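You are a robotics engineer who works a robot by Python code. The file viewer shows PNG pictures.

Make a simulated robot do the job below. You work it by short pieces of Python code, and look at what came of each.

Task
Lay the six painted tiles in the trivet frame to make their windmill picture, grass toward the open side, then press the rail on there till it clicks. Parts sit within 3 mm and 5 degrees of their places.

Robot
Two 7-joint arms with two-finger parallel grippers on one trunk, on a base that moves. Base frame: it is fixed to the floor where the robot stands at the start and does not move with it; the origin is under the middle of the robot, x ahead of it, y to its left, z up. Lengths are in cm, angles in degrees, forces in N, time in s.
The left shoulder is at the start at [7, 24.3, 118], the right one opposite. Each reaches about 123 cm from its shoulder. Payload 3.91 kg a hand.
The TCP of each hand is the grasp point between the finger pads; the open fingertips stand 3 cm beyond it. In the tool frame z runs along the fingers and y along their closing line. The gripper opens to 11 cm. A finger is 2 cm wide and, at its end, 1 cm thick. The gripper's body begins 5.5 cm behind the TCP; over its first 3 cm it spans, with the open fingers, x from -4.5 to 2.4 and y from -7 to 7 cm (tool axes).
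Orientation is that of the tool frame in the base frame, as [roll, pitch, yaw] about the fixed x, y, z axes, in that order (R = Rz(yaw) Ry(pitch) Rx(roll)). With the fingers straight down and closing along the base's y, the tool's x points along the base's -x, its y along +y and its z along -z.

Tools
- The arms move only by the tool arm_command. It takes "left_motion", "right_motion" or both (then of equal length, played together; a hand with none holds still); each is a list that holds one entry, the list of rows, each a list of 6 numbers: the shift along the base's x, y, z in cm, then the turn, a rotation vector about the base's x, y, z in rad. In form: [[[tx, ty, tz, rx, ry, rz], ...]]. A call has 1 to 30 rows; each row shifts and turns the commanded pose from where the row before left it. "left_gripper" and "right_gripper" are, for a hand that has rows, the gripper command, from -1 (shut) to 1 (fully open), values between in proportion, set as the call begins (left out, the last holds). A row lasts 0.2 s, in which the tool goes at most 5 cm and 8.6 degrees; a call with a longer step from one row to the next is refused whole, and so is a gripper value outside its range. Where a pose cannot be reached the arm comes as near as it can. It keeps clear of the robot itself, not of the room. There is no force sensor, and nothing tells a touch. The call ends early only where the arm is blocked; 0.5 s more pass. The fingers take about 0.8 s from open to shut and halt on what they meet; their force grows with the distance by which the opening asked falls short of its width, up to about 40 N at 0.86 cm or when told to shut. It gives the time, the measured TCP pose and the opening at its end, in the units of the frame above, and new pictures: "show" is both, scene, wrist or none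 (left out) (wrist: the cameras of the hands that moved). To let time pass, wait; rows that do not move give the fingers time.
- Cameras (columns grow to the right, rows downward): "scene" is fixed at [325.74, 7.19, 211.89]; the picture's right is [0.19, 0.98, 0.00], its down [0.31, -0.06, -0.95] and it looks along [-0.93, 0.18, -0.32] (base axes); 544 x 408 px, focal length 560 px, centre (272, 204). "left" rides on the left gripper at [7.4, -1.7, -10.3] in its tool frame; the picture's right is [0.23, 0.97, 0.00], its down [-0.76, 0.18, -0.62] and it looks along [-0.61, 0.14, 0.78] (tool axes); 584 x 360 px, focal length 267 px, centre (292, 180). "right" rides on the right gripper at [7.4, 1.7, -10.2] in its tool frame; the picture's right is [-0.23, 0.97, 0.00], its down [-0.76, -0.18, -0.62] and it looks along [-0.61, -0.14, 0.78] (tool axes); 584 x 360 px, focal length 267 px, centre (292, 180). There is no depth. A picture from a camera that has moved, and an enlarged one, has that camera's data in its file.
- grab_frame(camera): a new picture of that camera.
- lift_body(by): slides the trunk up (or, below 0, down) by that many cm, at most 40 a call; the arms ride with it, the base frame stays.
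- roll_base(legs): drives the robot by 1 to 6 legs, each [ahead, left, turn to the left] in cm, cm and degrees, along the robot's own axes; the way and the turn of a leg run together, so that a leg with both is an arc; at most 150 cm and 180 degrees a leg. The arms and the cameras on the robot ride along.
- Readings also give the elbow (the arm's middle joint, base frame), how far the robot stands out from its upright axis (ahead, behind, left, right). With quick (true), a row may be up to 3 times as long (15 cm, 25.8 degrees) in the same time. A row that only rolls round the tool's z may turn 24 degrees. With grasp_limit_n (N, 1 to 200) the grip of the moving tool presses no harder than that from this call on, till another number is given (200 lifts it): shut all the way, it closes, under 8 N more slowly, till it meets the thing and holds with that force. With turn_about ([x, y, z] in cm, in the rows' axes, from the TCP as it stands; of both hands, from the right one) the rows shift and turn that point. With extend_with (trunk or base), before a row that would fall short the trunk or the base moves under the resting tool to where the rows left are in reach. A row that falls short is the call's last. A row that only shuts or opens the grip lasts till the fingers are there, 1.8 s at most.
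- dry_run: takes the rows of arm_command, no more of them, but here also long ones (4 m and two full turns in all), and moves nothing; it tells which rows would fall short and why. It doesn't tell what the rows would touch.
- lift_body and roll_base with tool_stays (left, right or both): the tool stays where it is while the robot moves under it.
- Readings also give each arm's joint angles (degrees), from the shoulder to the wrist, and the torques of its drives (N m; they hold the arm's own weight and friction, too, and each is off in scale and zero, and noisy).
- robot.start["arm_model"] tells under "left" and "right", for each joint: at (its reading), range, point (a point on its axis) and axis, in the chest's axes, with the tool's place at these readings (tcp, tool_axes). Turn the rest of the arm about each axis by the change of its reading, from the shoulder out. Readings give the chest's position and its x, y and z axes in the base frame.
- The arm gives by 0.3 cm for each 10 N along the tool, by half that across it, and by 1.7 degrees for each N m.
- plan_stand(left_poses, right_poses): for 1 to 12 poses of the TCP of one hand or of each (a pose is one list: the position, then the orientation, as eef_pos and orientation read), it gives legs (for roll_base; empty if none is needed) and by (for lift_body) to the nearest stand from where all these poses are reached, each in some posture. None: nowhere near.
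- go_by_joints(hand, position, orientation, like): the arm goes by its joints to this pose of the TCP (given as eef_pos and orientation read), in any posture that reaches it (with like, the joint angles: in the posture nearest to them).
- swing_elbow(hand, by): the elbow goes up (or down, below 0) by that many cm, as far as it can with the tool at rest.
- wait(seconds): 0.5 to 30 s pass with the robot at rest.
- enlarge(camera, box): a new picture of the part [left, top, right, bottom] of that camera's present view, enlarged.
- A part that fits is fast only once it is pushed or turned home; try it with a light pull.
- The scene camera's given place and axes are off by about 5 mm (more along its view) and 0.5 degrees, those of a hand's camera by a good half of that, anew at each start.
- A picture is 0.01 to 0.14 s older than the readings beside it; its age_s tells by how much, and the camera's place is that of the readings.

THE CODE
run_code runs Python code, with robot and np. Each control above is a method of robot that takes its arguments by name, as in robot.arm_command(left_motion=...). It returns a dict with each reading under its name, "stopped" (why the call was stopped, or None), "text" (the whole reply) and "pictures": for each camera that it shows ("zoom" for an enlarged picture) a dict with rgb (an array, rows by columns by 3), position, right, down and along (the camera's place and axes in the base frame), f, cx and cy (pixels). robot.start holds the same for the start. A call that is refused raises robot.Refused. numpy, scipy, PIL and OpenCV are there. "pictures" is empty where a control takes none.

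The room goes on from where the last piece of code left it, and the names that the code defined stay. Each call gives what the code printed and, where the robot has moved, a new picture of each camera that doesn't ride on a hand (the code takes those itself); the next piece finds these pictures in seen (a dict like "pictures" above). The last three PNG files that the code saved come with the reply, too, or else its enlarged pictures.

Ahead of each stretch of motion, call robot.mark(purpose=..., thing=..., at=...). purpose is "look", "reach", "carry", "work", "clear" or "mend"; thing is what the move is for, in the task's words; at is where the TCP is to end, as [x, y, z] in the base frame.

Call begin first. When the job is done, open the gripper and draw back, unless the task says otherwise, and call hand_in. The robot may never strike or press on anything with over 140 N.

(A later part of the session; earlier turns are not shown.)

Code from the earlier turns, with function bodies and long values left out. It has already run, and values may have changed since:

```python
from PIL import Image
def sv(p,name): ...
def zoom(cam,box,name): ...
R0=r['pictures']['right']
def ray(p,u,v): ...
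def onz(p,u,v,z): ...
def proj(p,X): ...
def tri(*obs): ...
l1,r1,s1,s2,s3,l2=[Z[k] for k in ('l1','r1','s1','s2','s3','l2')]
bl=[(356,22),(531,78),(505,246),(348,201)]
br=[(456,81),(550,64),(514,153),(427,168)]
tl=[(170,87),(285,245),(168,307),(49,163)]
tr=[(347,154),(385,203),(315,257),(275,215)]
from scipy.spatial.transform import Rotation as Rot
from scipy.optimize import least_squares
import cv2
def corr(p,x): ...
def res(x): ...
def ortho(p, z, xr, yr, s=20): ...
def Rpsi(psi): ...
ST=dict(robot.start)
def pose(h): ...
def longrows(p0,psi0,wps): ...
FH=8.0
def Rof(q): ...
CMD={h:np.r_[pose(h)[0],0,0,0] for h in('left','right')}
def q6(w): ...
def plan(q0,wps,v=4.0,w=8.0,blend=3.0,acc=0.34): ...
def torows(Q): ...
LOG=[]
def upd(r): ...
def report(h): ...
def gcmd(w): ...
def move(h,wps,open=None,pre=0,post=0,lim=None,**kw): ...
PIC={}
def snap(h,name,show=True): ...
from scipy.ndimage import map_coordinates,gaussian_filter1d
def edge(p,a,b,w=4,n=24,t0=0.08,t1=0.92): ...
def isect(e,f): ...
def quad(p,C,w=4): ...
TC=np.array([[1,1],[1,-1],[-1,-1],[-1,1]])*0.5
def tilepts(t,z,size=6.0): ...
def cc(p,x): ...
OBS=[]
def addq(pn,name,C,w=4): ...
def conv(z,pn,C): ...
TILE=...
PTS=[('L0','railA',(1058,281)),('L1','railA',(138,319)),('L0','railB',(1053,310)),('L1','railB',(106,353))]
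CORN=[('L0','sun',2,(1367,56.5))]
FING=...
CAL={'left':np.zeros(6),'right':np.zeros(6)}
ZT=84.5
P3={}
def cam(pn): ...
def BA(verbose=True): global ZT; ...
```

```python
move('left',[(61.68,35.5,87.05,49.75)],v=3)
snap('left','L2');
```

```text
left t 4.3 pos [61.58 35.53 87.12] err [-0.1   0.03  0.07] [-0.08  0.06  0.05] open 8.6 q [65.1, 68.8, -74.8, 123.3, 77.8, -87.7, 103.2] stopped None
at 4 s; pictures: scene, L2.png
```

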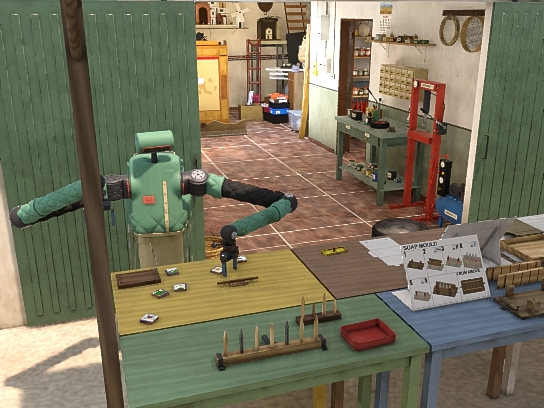

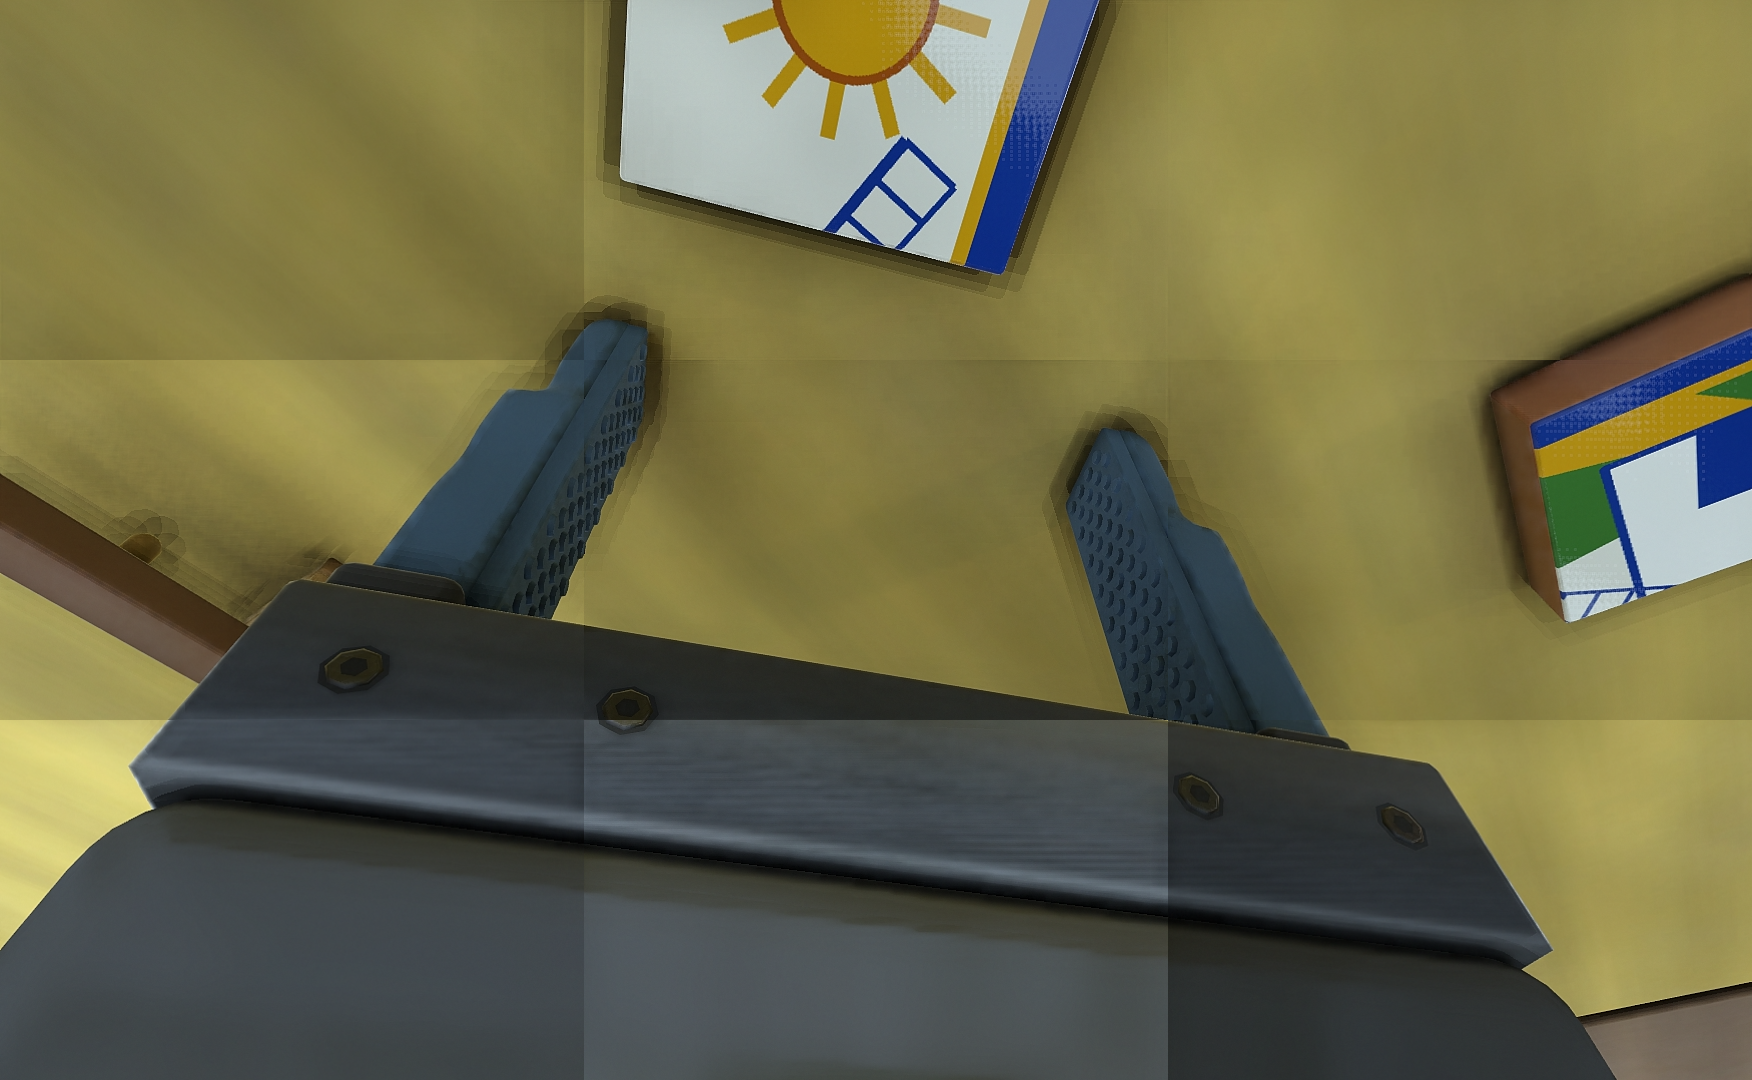

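```python
print(LOG[-1])
p=cam('L2')
e1=edge(PIC['L2'],(1003,274),(621,180));e2=edge(PIC['L2'],(621,180),(628,2));e0=edge(PIC['L2'],(1100,2),(1003,274))
TR=isect(e0,e1);BR=isect(e1,e2);print(TR,BR)
A=onz(p,*TR,ZT);B=onz(p,*BR,ZT);print(A,B,np.linalg.norm(A-B))
u=(A-B)/np.linalg.norm(A-B);lft=np.array([-u[1],u[0],0]);c=(A+B)/2+3*lft
print('centre',c,'heading',np.degrees(np.arctan2(u[1],u[0])),'in tool',pose('left')[1].inv().apply(c-pose('left')[0]))
print('mb pred',proj(p,tilepts(TILE['mb'],ZT)))
zoom('scene',[105,240,275,340],'z');
```

```text
time_s: 4.3
left_eef_pos: [61.58, 35.53, 87.12]
left_orientation: [180.0, -0.1, -130.2]
left_opening: 8.6
left_joint angles: [65.1, 68.8, -74.8, 123.3, 77.8, -87.7, 103.2]
left_joint torques: [25.67, 20.15, 18.81, 7.15, -0.07, -0.14, 0.25]
left_elbow: [28.23, 73.45, 109.21]
right_eef_pos: [62.97, -26.29, 118.19]
right_orientation: [-180.0, -0.1, -180.0]
right_opening: 11.0
right_joint angles: [82.8, 54.1, -57.2, 120.2, -79.9, 115.2, -113.0]
right_joint torques: [34.71, 2.32, 16.32, -4.23, 0.03, 0.28, 0.07]
right_elbow: [41.4, -65.96, 115.59]
left joints allow a turn about the tool's z of: [270.0, -70.0]
trunk travel left (down, up): [-62.5, 31.5]
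robot x, y, heading: [0.14, -0.16, -0.1]
stands out: [69.1, 27.0, 82.3, 75.6]
chest position: [0.91, 0.0, 117.95]
chest axes: [[1.0, 0.0, -0.0081], [0.0, 1.0, -0.0007], [0.0081, 0.0007, 1.0]]
[1003.02293229  276.61021416] [619.29584657 179.68783687]
[58.30881613 33.79298245 84.87878267] [62.87659309 29.82943625 84.87878267] 6.04766772692162
centre [58.62655185 29.54532248 84.87878267] heading 139.05120737259332 in tool [ 6.47347721 -1.60702414  2.25251911]
mb pred [[1917.64788002  495.14178854]
 [1566.1911222   619.30892776]
 [1529.64141602  418.1330375 ]
 [1962.85136887  229.30490851]]
at 4 s; pictures: z.png
```

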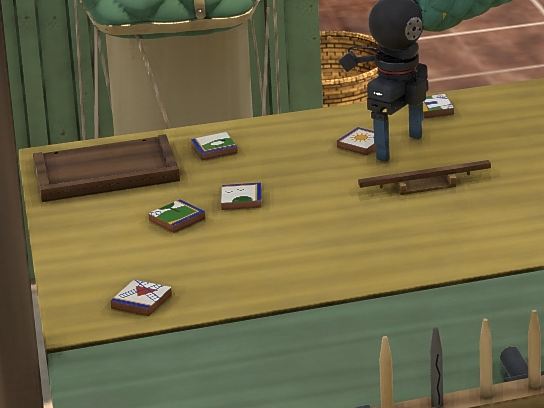

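```python
def crop(pn,box,k=4,pts=(),lines=(),name='c.png'):
    x0,y0,x1,y1=[int(b) for b in box];im=cv2.resize(PIC[pn]['rgb'][y0:y1,x0:x1],None,fx=k,fy=k,interpolation=cv2.INTER_CUBIC)
    f=lambda u:(int(round(((u[0]-x0)*k-.5)*16)),int(round(((u[1]-y0)*k-.5)*16)))
    for a,b in lines:cv2.line(im,f(a),f(b),(255,0,0),1,cv2.LINE_AA,4)
    for u in pts:cv2.circle(im,f(u),32,(255,0,255),-1,cv2.LINE_AA,4)
    if name:Image.fromarray(im).save(name)
    return im
p=cam('L2')
fp=[proj(p,p['tcp'][0]+p['tcp'][1].apply([sx*.925,sy*4.3,3])) for sx in(1,-1) for sy in(1,-1)]
a=crop('L2',(560,140,720,460),3,pts=fp+[BR],name=None);b=crop('L2',(960,220,1180,540),3,pts=fp+[TR],name=None)
Image.fromarray(np.hstack([a,b])).save('c.png');print(np.round(fp,1))
```

```text
[[1100.8  422.7]
 [ 646.3  324.8]
 [1065.   499.2]
 [ 641.   414.6]]
at 4 s; pictures: c.png
```

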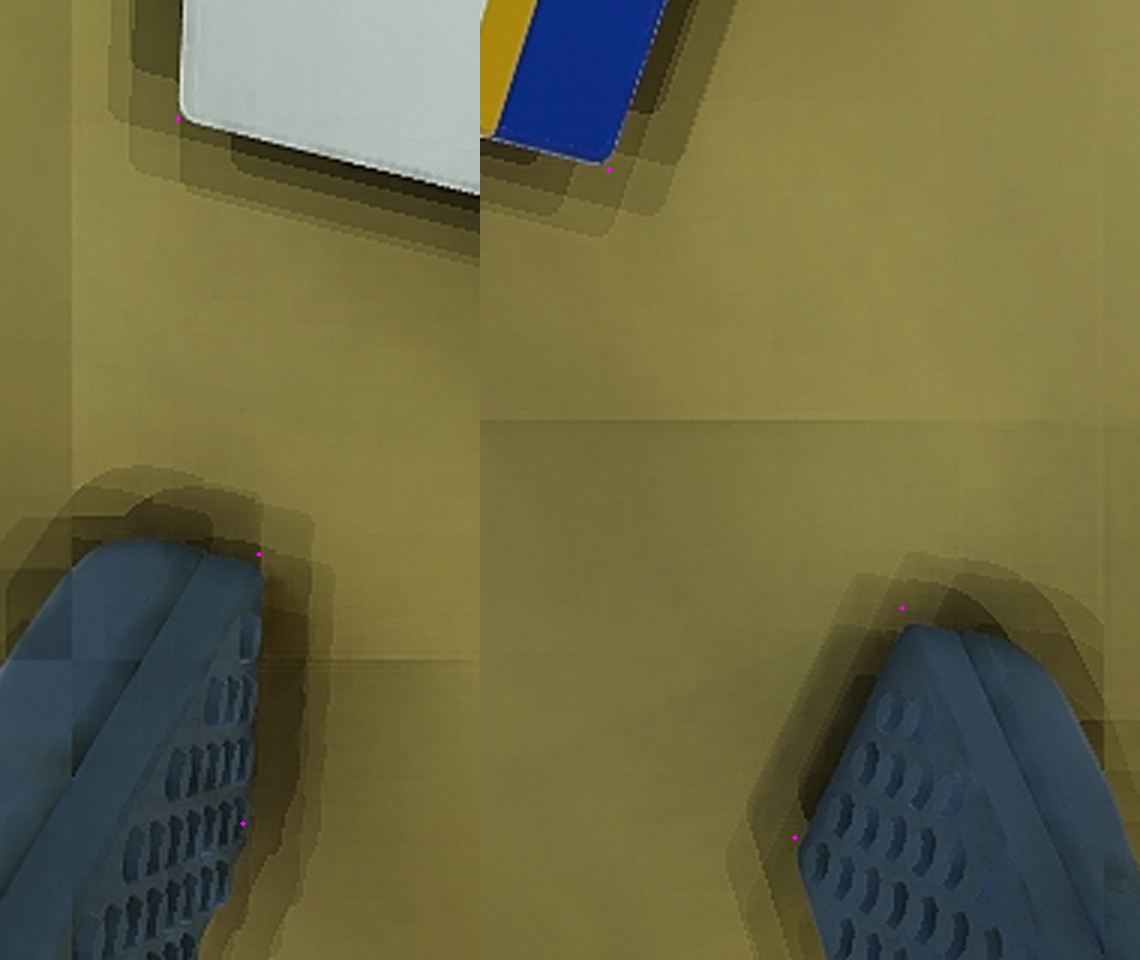

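```python
g=robot.grab_frame(camera='left');print(g['text']);print([k for k in g])
for n in('L0','L1','L2','R0'):
    p=PIC[n];t,R=p['tcp'];print(n,R.inv().apply(p['position']-t).round(3),R.inv().apply(p['along']).round(4),R.inv().apply(p['right']).round(4),p['position'])
print(g['pictures']['left']['position'])
print(robot.start['pictures'].keys())
```

```text
taken
['stopped', 'text', 'taken', 'pictures']
L0 [  7.53  -1.77 -10.13] [-0.6069  0.1415  0.7821] [ 0.227   0.9739 -0.0001] [ 65.95  16.98 119.35]
L1 [  7.442  -1.626 -10.117] [-0.6075  0.1412  0.7816] [ 0.2255  0.9743 -0.0008] [ 58.38  28.6  102.6 ]
L2 [  7.401  -1.644 -10.177] [-0.607   0.1398  0.7822] [0.2252 0.9743 0.0006] [58.07 28.83 97.31]
R0 [  7.398   1.62  -10.317] [-0.6077 -0.1418  0.7814] [-0.2275  0.9738 -0.0003] [ 55.71 -24.84 128.5 ]
[58.07 28.83 97.31]
dict_keys(['scene', 'right', 'left'])
at 4 s; pictures: none, as the robot has not moved
```

```python
g=robot.grab_frame(camera='right')['pictures']['right']
for p in (g,PIC['R0'],robot.start['pictures']['right'],robot.start['pictures']['left'],PIC['L0']):print(p['position'],p['along'],p['right'])
a=cv2.cvtColor(np.asarray(g['rgb']).astype(np.uint8),cv2.COLOR_RGB2GRAY).astype(np.float32)[:130,330:];b=cv2.cvtColor(np.asarray(R0['rgb']).astype(np.uint8),cv2.COLOR_RGB2GRAY).astype(np.float32)[:130,330:]
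print(cv2.phaseCorrelate(a[:90,100:],b[:90,100:]))
```

```text
[ 55.69 -24.61 128.47] [ 0.6042 -0.1424 -0.784 ] [ 0.2285  0.9735 -0.0007]
[ 55.71 -24.84 128.5 ] [ 0.6063 -0.1418 -0.7825] [ 0.2275  0.9738 -0.0001]
[ 55.71 -24.84 128.5 ] [ 0.6063 -0.1418 -0.7825] [ 0.2275  0.9738 -0.0001]
[ 65.95  16.98 119.35] [ 0.6069  0.1415 -0.7821] [-0.227   0.9739  0.0001]
[ 65.95  16.98 119.35] [ 0.6069  0.1415 -0.7821] [-0.227   0.9739  0.0001]
((0.7926403905620703, -0.6463521075657255), 1.02951719350285)
at 4 s; pictures: none, as the robot has not moved
```

```python
MOUNT={}
for h,s in(('left',1),('right',-1)):
    al=np.array([-0.607,0.1415*s,0.782]);al/=np.linalg.norm(al);ri=np.array([0.227*s,0.9739,0]);ri-=al*(ri@al);ri/=np.linalg.norm(ri)
    MOUNT[h]=(np.array([7.43,-1.72*s,-10.2]),np.stack([ri,np.cross(al,ri),al],1))
def toolof(p):
    B=np.stack([p['right'],p['down'],p['along']],1);m,M=MOUNT[p['hand']];R=Rot.from_matrix(B@M.T);return p['position']-R.apply(m),R
def tcam(h,cal=None):
    m,M=MOUNT[h];p=dict(position=m,right=M[:,0],down=M[:,1],along=M[:,2],f=PIC['L0']['f'],cx=876.,cy=540.,hand=h)
    return cc(p,CAL[h] if cal is None else cal)
VIEW={}
def cam(pn): return cc(PIC[pn],CAL[PIC[pn]['hand']]+VIEW.get(pn,0))
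def BA(verbose=True):
    global ZT,SZ
    tn=sorted({o[1] for o in OBS+CORN});pn=sorted({o[1] for o in PTS});views=sorted({o[0] for o in OBS+PTS+CORN})
    for n in pn:
        if n not in P3:P3[n]=tri(*[(cam(a),*c) for a,b,c in PTS if b==n])[0]
    x0=np.r_[CAL['left'],CAL['right'],ZT,6.0,0.9,0,3.0,np.ravel([TILE[n] for n in tn]),np.ravel([P3[n] for n in pn]),np.ravel([VIEW.get(v,np.zeros(6)) for v in views])]
    i1=17;i2=i1+3*len(tn);i3=i2+3*len(pn)
    def f(x,parts=False):
        cal={'left':x[:6],'right':x[6:12]};T=dict(zip(tn,x[i1:i2].reshape(-1,3)));P=dict(zip(pn,x[i2:i3].reshape(-1,3)));V=dict(zip(views,x[i3:].reshape(-1,6)))
        C={v:cc(PIC[v],cal[PIC[v]['hand']]+V[v]) for v in views};r={};TC_={h:tcam(h,cal[h]) for h in cal}
        for v,n,c in OBS:r[v,n]=(proj(C[v],tilepts(T[n],x[12],x[13]))-c).ravel()/0.8
        for v,n,i,c in CORN:r[v,n,i]=(proj(C[v],tilepts(T[n],x[12],x[13])[i])-c)/1.2
        for v,n,c in PTS:r[v,n]=(proj(C[v],P[n])-c)/1.2
        for v,sx,sy,c in FING:
            p=PIC[v];r[v,'f',sx,sy]=(proj(TC_[p['hand']],[sx*x[14],sy*(p['opening']/2+x[15]),x[16]])-c)/1.5
        pr=[x[:3]/.005,x[3:6]/.25,x[6:9]/.005,x[9:12]/.25,[(x[13]-6)/.02,(x[14]-.9)/.2,x[15]/.05,(x[16]-3)/.08],(x[i3:].reshape(-1,6)/[.0012,.0012,.0012,.06,.06,.06]).ravel()]
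        if parts:return r
        return np.concatenate(list(r.values())+pr)
    o=least_squares(f,x0,loss='soft_l1',f_scale=1.5,x_scale='jac');x=o.x
    sd=np.sqrt(np.diag(np.linalg.pinv(o.jac.T@o.jac)))
    CAL['left']=x[:6];CAL['right']=x[6:12];ZT=x[12];SZ=x[13]
    for n,t in zip(tn,x[i1:i2].reshape(-1,3)):TILE[n]=t
    for n,t in zip(pn,x[i2:i3].reshape(-1,3)):P3[n]=t
    for n,t in zip(views,x[i3:].reshape(-1,6)):VIEW[n]=t
    print('L',np.degrees(x[:3]).round(2),x[3:6].round(2),sd[3:6].round(2),'R',np.degrees(x[6:9]).round(2),x[9:12].round(2),sd[9:12].round(2))
    print('ZT,size,fw,fy,fz',x[12:17].round(3),sd[12:17].round(3),'cost',round(o.cost,1))
    print({n:TILE[n].round(2).tolist() for n in tn});print({n:P3[n].round(2).tolist() for n in pn})
    if verbose:print('big residuals',{k:v.round(1).tolist() for k,v in f(x,True).items() if np.abs(v).max()>1.5})
TILE['sun2']=[58.6,29.55,139.05]
CORN+=[('L2','sun2',1,TR),('L2','sun2',2,BR)]
ea=edge(PIC['L2'],(1750,563),(1567,622));eb=edge(PIC['L2'],(1567,622),(1531,425));ec=edge(PIC['L2'],(1531,425),(1750,330))
CORN+=[('L2','mb',1,isect(ea,eb)),('L2','mb',2,isect(eb,ec))];print(CORN[-2:])
BA()
```

```text
[('L2', 'mb', 1, array([1565.49307148,  624.31316713])), ('L2', 'mb', 2, array([1529.73583576,  424.16332545]))]
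L [ 0.07  0.03 -0.29] [ 0.05 -0.03 -0.29] [0.04 0.06 0.12] R [-0.16  0.2   0.01] [0.09 0.07 0.03] [0.18 0.19 0.19]
ZT,size,fw,fy,fz [84.857  6.     0.947  0.022  3.018] [0.145 0.016 0.016 0.038 0.077] cost 8.2
{'bird': [74.73, 9.62, 177.07], 'mb': [47.46, 43.08, 96.66], 'sun': [61.65, 35.46, 139.9], 'sun2': [58.55, 29.43, 139.12], 'tree': [79.33, -0.17, -142.09]}
{'railA': [76.28, 27.44, 85.75], 'railB': [77.47, 27.63, 85.98]}
big residuals {}
at 4 s; pictures: none, as the robot has not moved
```

```python
robot.mark(purpose='mend',thing='sun tile',at=[58.55,29.43,87.0])
t=CMD['left'][:3]+Rof(CMD['left']).apply([1.8,-1.65,0])
move('left',[(t[0],t[1],87.05,49.3),(58.55,29.43,87.0,49.1)],v=3,blend=1.5)
p=snap('left','L3');
```

```text
left t 5.9 pos [58.36 29.36 87.03] err [-0.19 -0.07  0.03] [-0.08  0.07  0.2 ] open 8.6 q [65.2, 65.1, -76.0, 128.6, 76.2, -89.3, 111.4] stopped None
at 6 s; pictures: scene, L3.png
```

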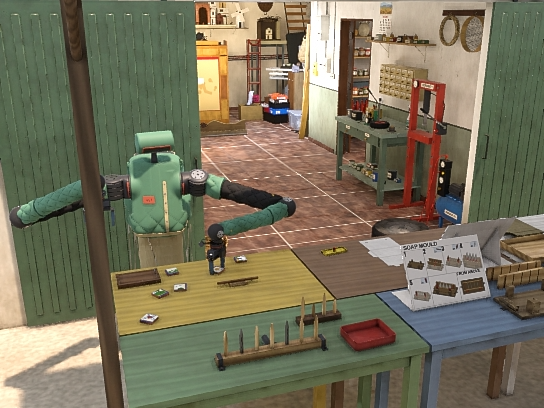

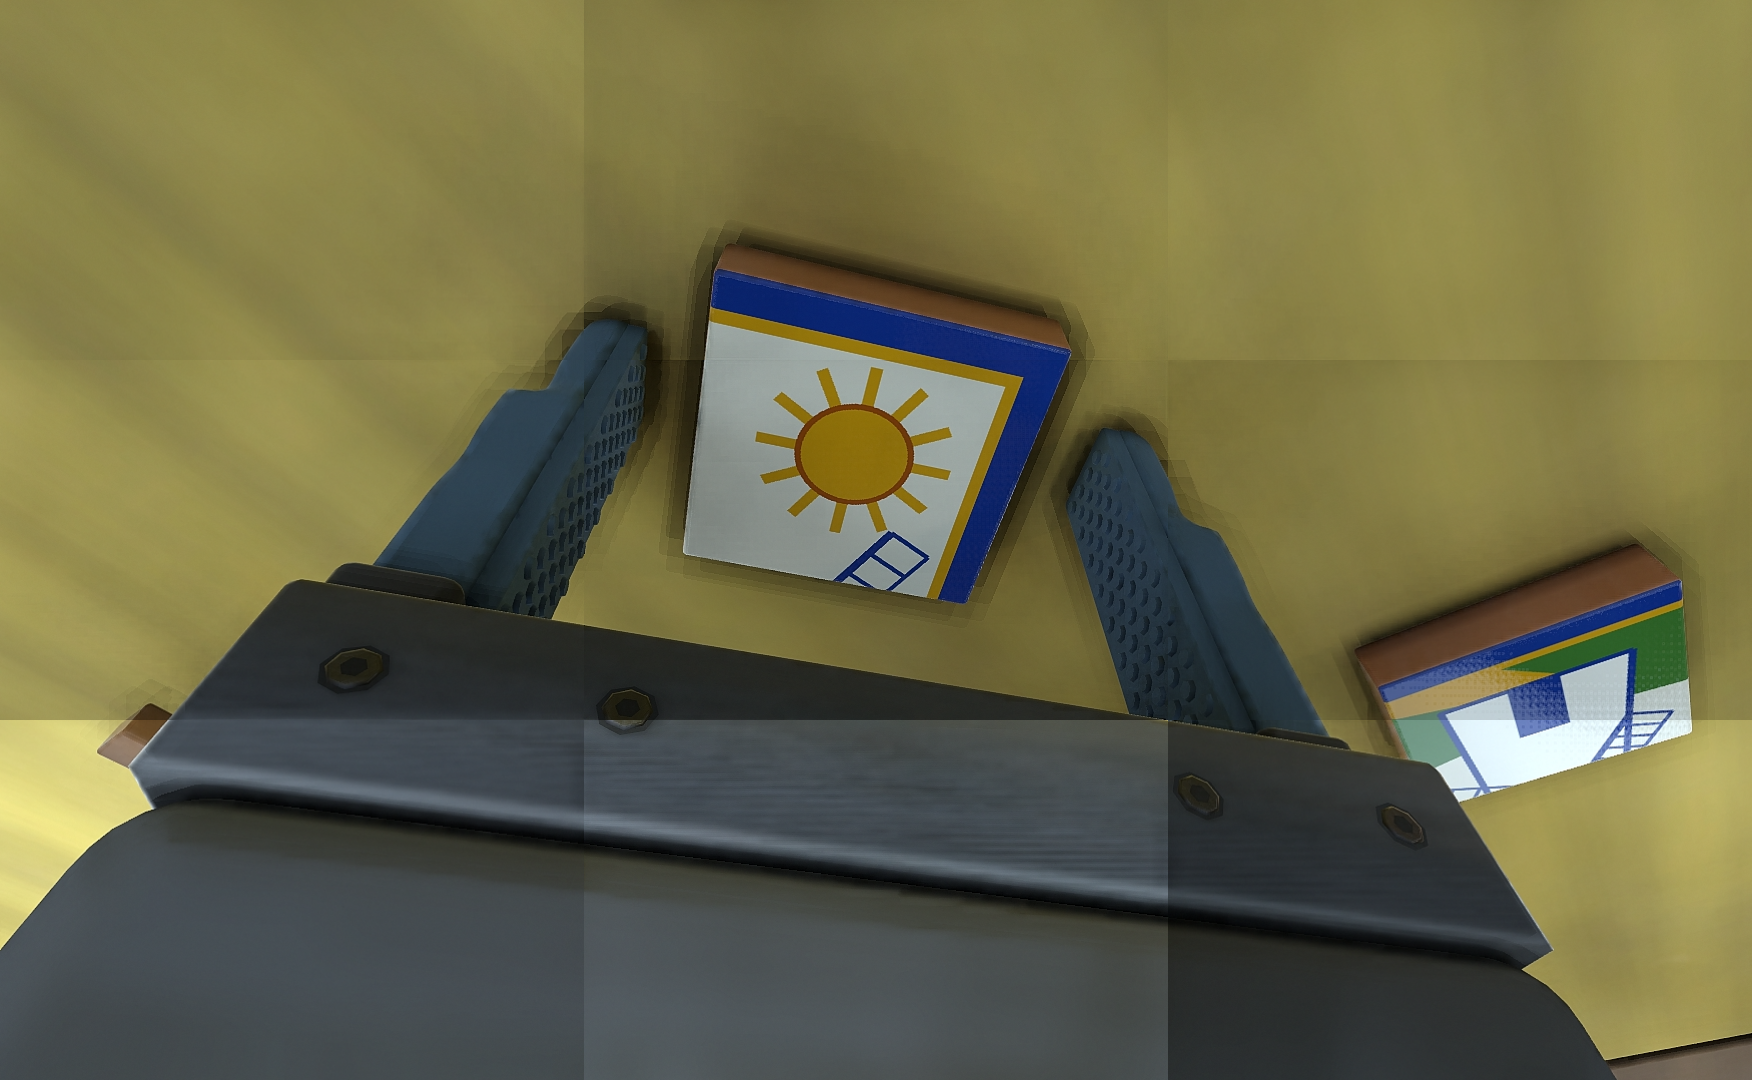

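```python
addq('L3','sun2',[(1071,351),(965,604),(683,553),(714,269)])
BA()
robot.mark(purpose='reach',thing='sun tile',at=[58.55,29.43,87.0])
move('left',[],open=0,post=1,lim=20)
print(ST['left_opening'])
if 5.5<ST['left_opening']<6.2:
    robot.mark(purpose='carry',thing='sun tile',at=[61,-4.9,88.1])
    move('left',[(58.55,29.43,94,49.1),(60.8,-5.0,94,-82),(60.8,-5.0,92.5,-82)],blend=[4,1.5])
p=snap('left','L4');
```

```text
L3 sun2 [[1073.2, 350.4], [966.5, 604.8], [682.2, 554.0], [714.6, 267.6]]
L [ 0.02  0.03 -0.29] [ 0.05 -0.04 -0.31] [0.04 0.06 0.13] R [-0.16  0.22  0.02] [0.12 0.07 0.03] [0.18 0.19 0.19]
ZT,size,fw,fy,fz [84.921  5.995  0.949  0.027  3.019] [0.141 0.016 0.016 0.038 0.078] cost 9.8
{'bird': [74.72, 9.63, 177.07], 'mb': [47.48, 43.06, 96.68], 'sun': [61.65, 35.45, 139.9], 'sun2': [58.55, 29.44, 139.14], 'tree': [79.32, -0.15, -142.09]}
{'railA': [76.27, 27.44, 85.8], 'railB': [77.46, 27.63, 86.03]}
big residuals {}
left t 7.6 pos [58.37 29.38 87.03] err [-0.18 -0.05  0.03] [ 0.22 -0.06  0.  ] open 5.96 q [65.2, 65.0, -76.0, 128.6, 76.0, -89.5, 111.6] stopped None
5.96
left t 12.1 pos [60.52 -5.11 92.59] err [-0.28 -0.11  0.09] [-0.1  -0.01 -0.1 ] open 5.96 q [77.0, 26.3, -83.1, 117.6, 79.6, -96.0, 8.0] stopped None
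at 12 s; pictures: scene, L4.png
```

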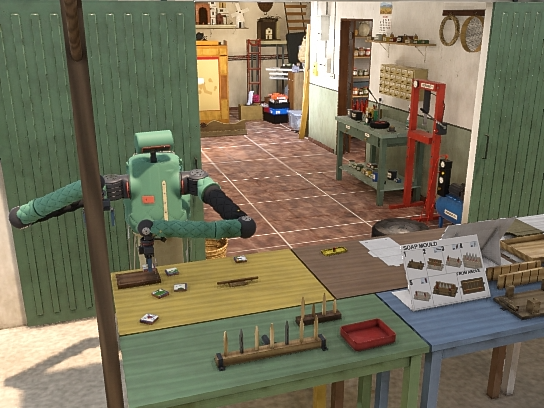

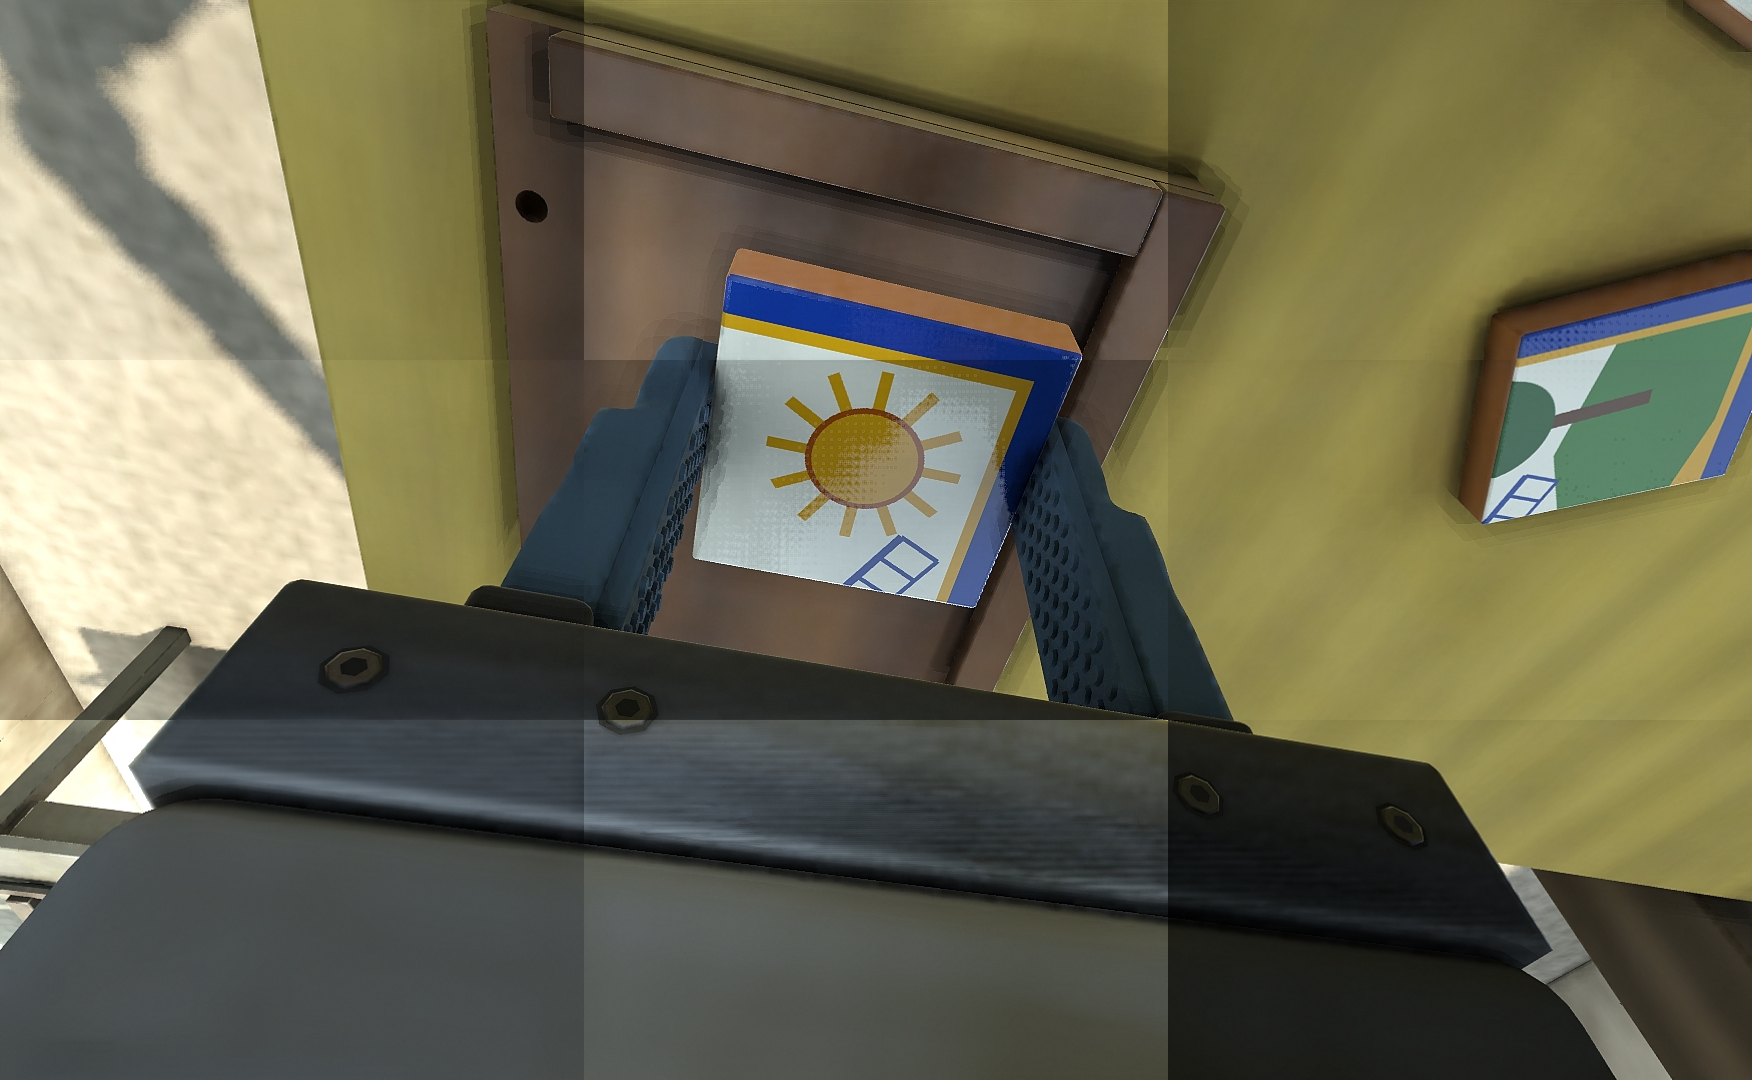

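```python
P=PIC['L4']
ea=edge(P,(1725,475),(1484,523));eb=edge(P,(1484,523),(1518,335));ec=edge(P,(1518,335),(1750,280));ed=edge(P,(1751,420),(1725,475))
CORN+=[('L4','tree',0,isect(ea,eb)),('L4','tree',1,isect(eb,ec)),('L4','tree',3,isect(ed,ea))]
BA()
def held(pn,C,h):
    c=quad(PIC[pn],C,4);tc=tcam(h)
    def X(x):return Rot.from_rotvec(np.radians(x[3:])).apply(np.c_[TC[:,1]*6,TC[:,0]*6,np.zeros(4)]*[sg,sg,1])+x[:3]
    best=None
    for sg in(1,-1):
        o=least_squares(lambda x:np.r_[(proj(tc,X(x))-c).ravel(),x[3:5]*0.5],[0,0,2.1,0,0,0])
        if best is None or o.cost<best[0].cost:best=(o,sg)
    print('held',best[0].x.round(2),'res',best[0].fun.round(1));return best[0].x
H=held('L4',[(1082,356),(975,607),(693,558),(727,275)],'left')
held('L3',[(1071,351),(965,604),(683,553),(714,269)],'left')
# tile thickness from L3 lower edge
e=edge(PIC['L3'],(728,244),(1060,322));p=cam('L3');T=tilepts(TILE['sun2'],ZT)
for th in(1.0,1.1,1.2,1.3):print(th,proj(p,T[[3,0]]-[0,0,th]).round(1).tolist())
print(e)
a=crop('L4',(470,0,640,240),4,name=None);b=crop('L4',(1070,130,1240,370),4,name=None);Image.fromarray(np.hstack([a,b])).save('c.png')
zoom('scene',[110,272,134,292],'fa');zoom('scene',[146,268,170,286],'fb');
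```

```text
L [ 0.05  0.   -0.27] [ 0.06 -0.03 -0.42] [0.03 0.06 0.11] R [-0.13  0.21  0.04] [ 0.02  0.09 -0.06] [0.16 0.19 0.19]
ZT,size,fw,fy,fz [84.999  5.998  0.958  0.067  3.032] [0.141 0.016 0.015 0.034 0.08 ] cost 11.3
{'bird': [74.66, 9.56, 177.03], 'mb': [47.43, 43.02, 96.64], 'sun': [61.61, 35.4, 139.87], 'sun2': [58.51, 29.39, 139.12], 'tree': [79.25, -0.24, -142.16]}
{'railA': [76.22, 27.37, 85.9], 'railB': [77.4, 27.56, 86.12]}
big residuals {}
held [-0.27  0.01  1.97  0.09 -0.32  0.04] res [ 0.1  0.1 -0.2 -0.   0.2  0.1 -0.1 -0.1  0.  -0.2]
held [-0.24 -0.2   1.99 -0.06  0.1   0.  ] res [ 0.1 -0.1 -0.3  0.1  0.2  0.  -0.1  0.  -0.   0.1]
1.0 [[724.6, 246.2], [1062.3, 325.5]]
1.1 [[725.5, 244.2], [1061.3, 323.2]]
1.2 [[726.4, 242.3], [1060.3, 321.0]]
1.3 [[727.3, 240.4], [1059.3, 318.7]]
(array([728.34195689, 242.54449117]), array([1060.23459291,  321.00147635]))
at 12 s; pictures: c.png, fa.png, fb.png
```

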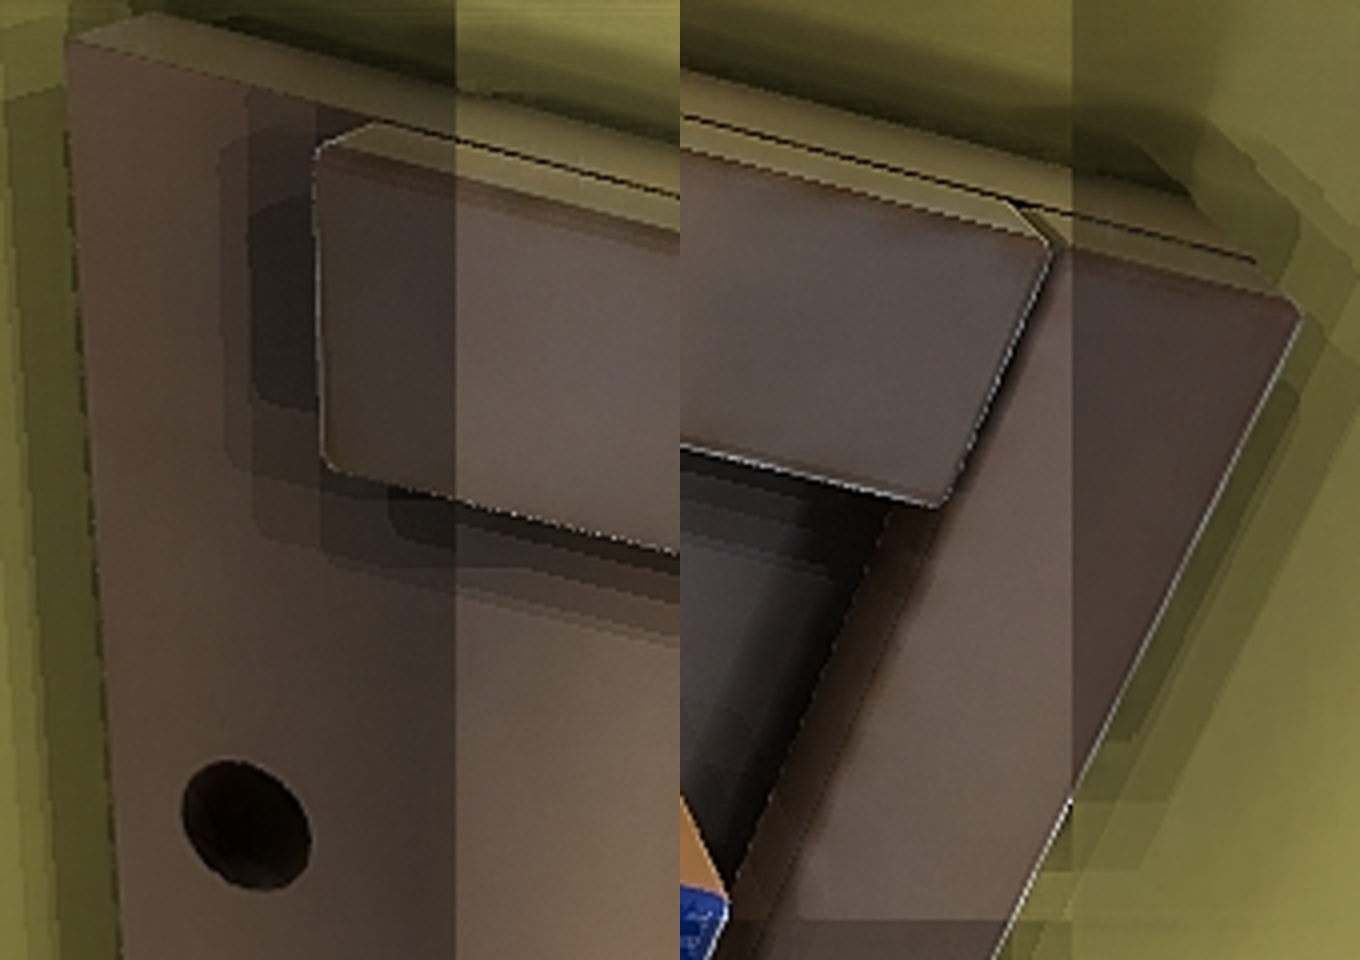

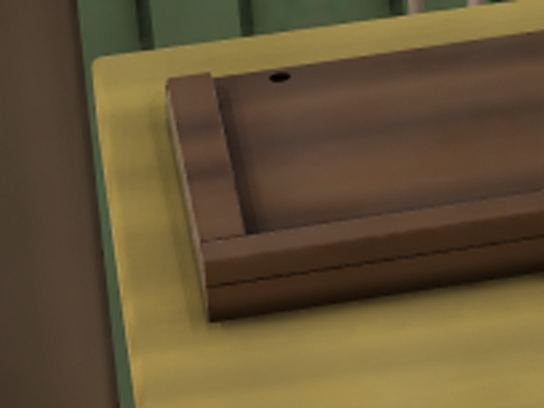

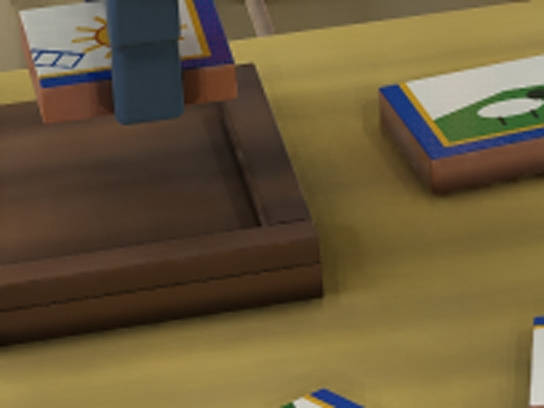

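```python
snap('right','R1',False)
a=crop('R0',(930,0,1490,230),2.5,name=None);b=crop('R1',(930,0,1490,230),2.5,name=None);Image.fromarray(np.vstack([a,b])).save('c.png')
p=cam('L4')
for n,c,z in[('base nl',(486.75,10.5),85),('base nl bot',(507.5,3.3),83.8),('rim n o',(548.3,38.2),85.9),('rim n o bot',(564.5,30.8),85),('rim n i',(551,116.8),85.9),('rim f i',(1135.5,257),85.9),('rim f o',(1164,191.5),85.9),('far o',(1226.3,207),85.9),('seam',(1214.5,195.5),85),('hole',(531.5,206),85)]:
    X=onz(p,*c,z);print(n,X.round(2),Rot.from_euler('z',-7.7,degrees=True).apply(X).round(2))
```

```text
base nl [51.34 -1.93 85.  ] [50.62 -8.8  85.  ]
base nl bot [51.3  -1.94 83.8 ] [50.58 -8.79 83.8 ]
rim n o [52.75 -1.76 85.9 ] [52.04 -8.81 85.9 ]
rim n o bot [52.77 -1.73 85.  ] [52.06 -8.79 85.  ]
rim n i [52.96 -3.07 85.9 ] [ 52.07 -10.14  85.9 ]
rim f i [65.   -1.28 85.9 ] [64.24 -9.98 85.9 ]
rim f o [64.8   0.08 85.9 ] [64.23 -8.61 85.9 ]
far o [66.17  0.28 85.9 ] [65.62 -8.59 85.9 ]
seam [66.23  0.28 85.  ] [65.67 -8.59 85.  ]
hole [52.54 -5.3  85.  ] [ 51.35 -12.29  85.  ]
at 12 s; pictures: c.png
```

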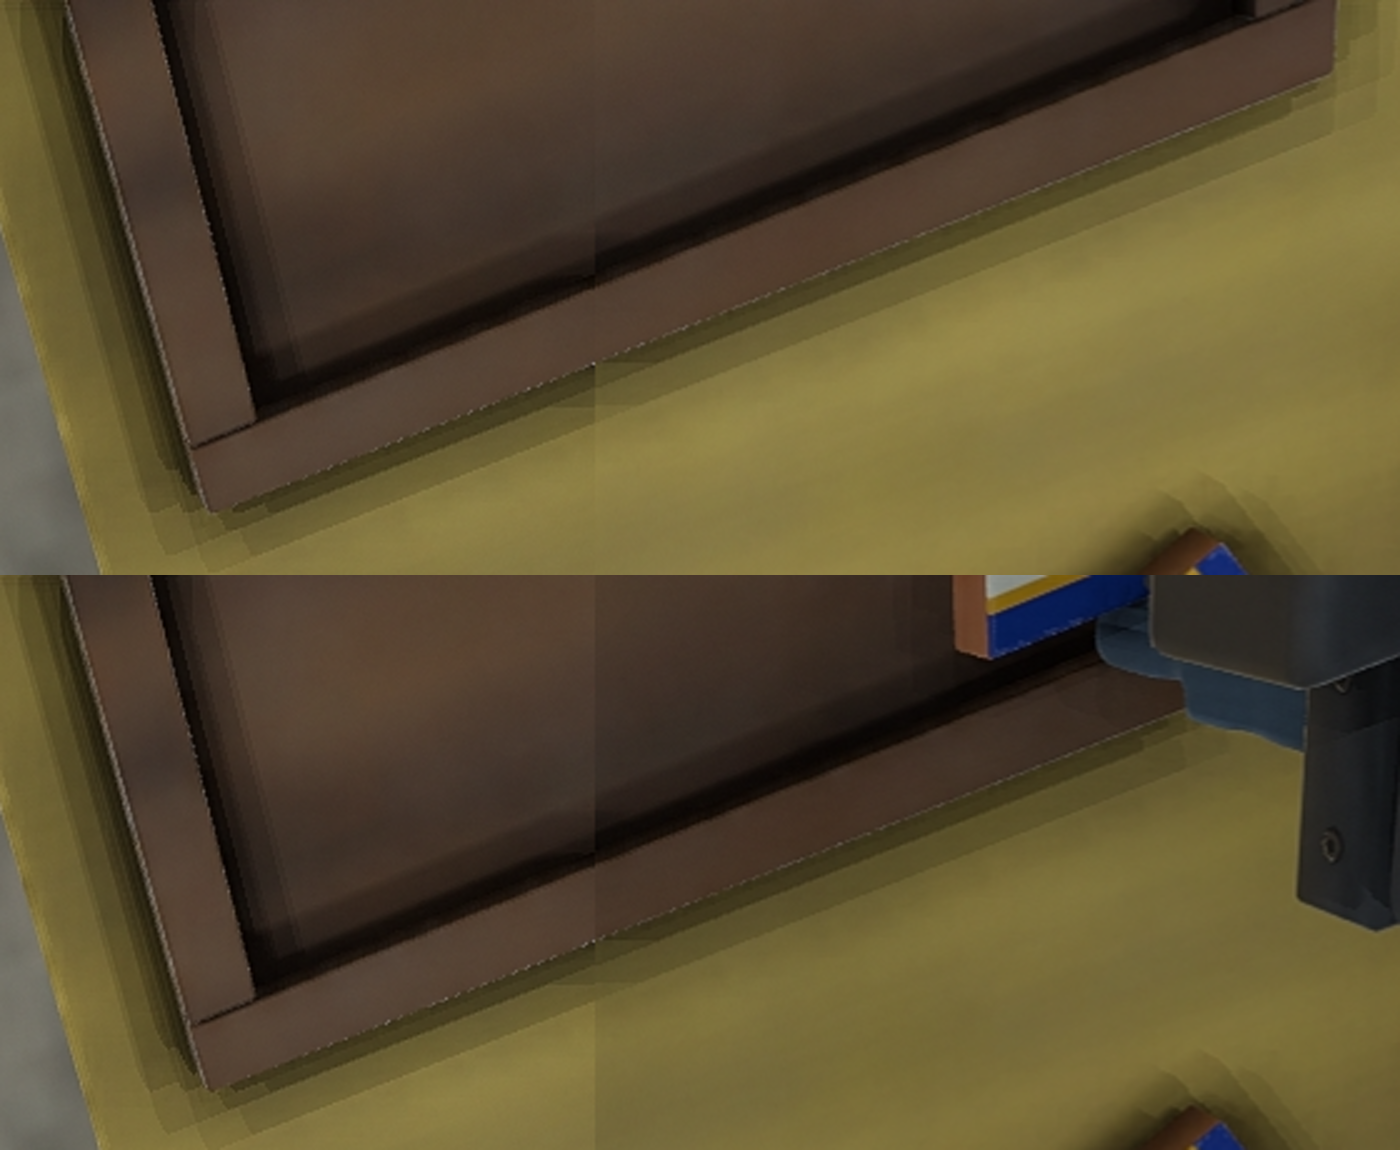

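```python
FR=np.array([65.2,-10.3,8.5]) # centre of far rim's inner edge, heading
DIM=dict(W=18.2,D=12.2,rw=1.4,m=1.45,hb=1.2,hr=0.9,hu=12.92,hs=7.0)
def f2w(l,F=None):
    F=FR if F is None else F;a=np.radians(F[2]);l=np.asarray(l,float)
    return np.stack([F[0]+l[...,0]*np.cos(a)-l[...,1]*np.sin(a),F[1]+l[...,0]*np.sin(a)+l[...,1]*np.cos(a),l[...,2]],-1)
def w2f(X,F=None):
    F=FR if F is None else F;a=np.radians(F[2]);X=np.asarray(X,float);dx=X[...,0]-F[0];dy=X[...,1]-F[1]
    return np.stack([dx*np.cos(a)+dy*np.sin(a),-dx*np.sin(a)+dy*np.cos(a),X[...,2]],-1)
def fpt(n,sg,d=None):
    d=d or DIM;zt=ZT-1.2;zb=zt+d['hb'];zr=zb+d['hr'];i=d['W']/2;o=i+d['rw']
    u,s,z={'bn':(-d['D']-d['m'],o,zb),'bnb':(-d['D']-d['m'],o,zt),'rno':(-d['D'],o,zr),'rnob':(-d['D'],o,zb),'rni':(-d['D'],i,zr),'rfi':(0,i,zr),'rfo':(0,o,zr),'fo':(d['rw'],o,zr),'fob':(d['rw'],o,zb),'hole':(-d['hu'],d['hs'],zb)}[n]
    return np.array([u,s*sg,z])
FP=[('L4','bn',1,(486.75,10.5)),('L4','bnb',1,(507.5,3.3)),('L4','rno',1,(548.3,38.2)),('L4','rnob',1,(564.5,30.8)),('L4','rni',1,(551,116.8)),('L4','rfi',1,(1135.5,257)),('L4','rfo',1,(1164,191.5)),('L4','fo',1,(1226.3,207)),('L4','fob',1,(1214.5,195.5)),('L4','hole',1,(531.5,206)),
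('R0','fo',-1,(1014,205.6)),('R0','fo',1,(1463.2,28.4)),('R0','rfi',-1,(1032.4,168)),('R0','rfi',1,(1432,7.2))]
ks=list(DIM);d0=np.array([DIM[k] for k in ks])
def f(x):
    d=dict(zip(ks,x[3:11]));off={'L4':np.zeros(3),'R0':x[11:14]}
    return np.concatenate([(proj(cam(v),f2w(fpt(n,s,d),x[:3])+off[v])-c)/0.8 for v,n,s,c in FP]+[(x[3:11]-d0)/0.3,x[11:14]/0.12])
o=least_squares(f,np.r_[FR,d0,0,0,0]);print(o.x[:3].round(2),dict(zip(ks,o.x[3:11].round(2))),o.x[11:].round(2),o.fun.round(1))
print(np.sqrt(np.diag(np.linalg.inv(o.jac.T@o.jac))).round(3))
FR=o.x[:3]
t,R=toolof(cc(cam('L4'),np.zeros(6)));print(CMD['left'],toolof(PIC['L4'])[0],VIEW['L4'])
```

```text
[ 66.41 -10.35   8.48] {'W': np.float64(18.29), 'D': np.float64(12.26), 'rw': np.float64(1.39), 'm': np.float64(1.44), 'hb': np.float64(1.15), 'hr': np.float64(0.86), 'hu': np.float64(13.0), 'hs': np.float64(7.02)} [ 0.01 -0.01 -0.  ] [-0.8  0.2  0.5  1.4  1.3 -2.4 -1.1 -0.6  0.4  0.9  0.9  0.6  0.7  0.1  0.1  0.2 -1.9 -0.3  0.   0.  -0.5  0.2  0.5 -0.7  0.8  0.3 -0.7  0.1  0.3  0.2 -0.
 -0.  -0.2 -0.1  0.3  0.1  0.1 -0.1 -0. ]
[0.023 0.034 0.04  0.058 0.036 0.01  0.015 0.049 0.032 0.039 0.035 0.032 0.067 0.102]
[ 60.8  -5.   92.5 -82.    0.    0. ] [60.45221195 -5.16429315 92.63818768] [ 0.00022887  0.00050524 -0.00014487  0.03251862 -0.01692976 -0.02949958]
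at 12 s; pictures: none, as the robot has not moved
```

```python
FH=FR[2];DIM.update(W=18.25,hb=1.17,hr=0.88,hu=12.95)
def toolat(pn):
    p=cc(PIC[pn],VIEW.get(pn,np.zeros(6)));return toolof(p)
def rebase(pn):
    h=PIC[pn]['hand'];t,R=toolat(pn);e=(R*Rof(CMD[h]).inv()).as_rotvec(degrees=True)
    print('rebase',(t-CMD[h][:3]).round(2),e.round(2));CMD[h][:3]=t;CMD[h][3]+=e[2]*0.5
def W_(u,s,z,psi,lean=0,side=0): return np.r_[f2w([u,s,z]),psi,lean,side]
rebase('L4');PL=FH-90
move('left',[W_(-4.7,6.14,90.5,PL),W_(-4.7,6.14,88.35,PL)],v=2,blend=1)
p=snap('left','L5');
```

```text
rebase [-0.32 -0.12  0.15] [-0.21 -0.   -0.08]
left t 13.4 pos [61.16 -5.09 88.26] err [ 0.3  -0.12 -0.09] [0.3  0.04 0.02] open 5.96 q [75.1, 26.4, -85.8, 116.2, 76.4, -93.7, 7.3] stopped None
at 13 s; pictures: scene, L5.png
```

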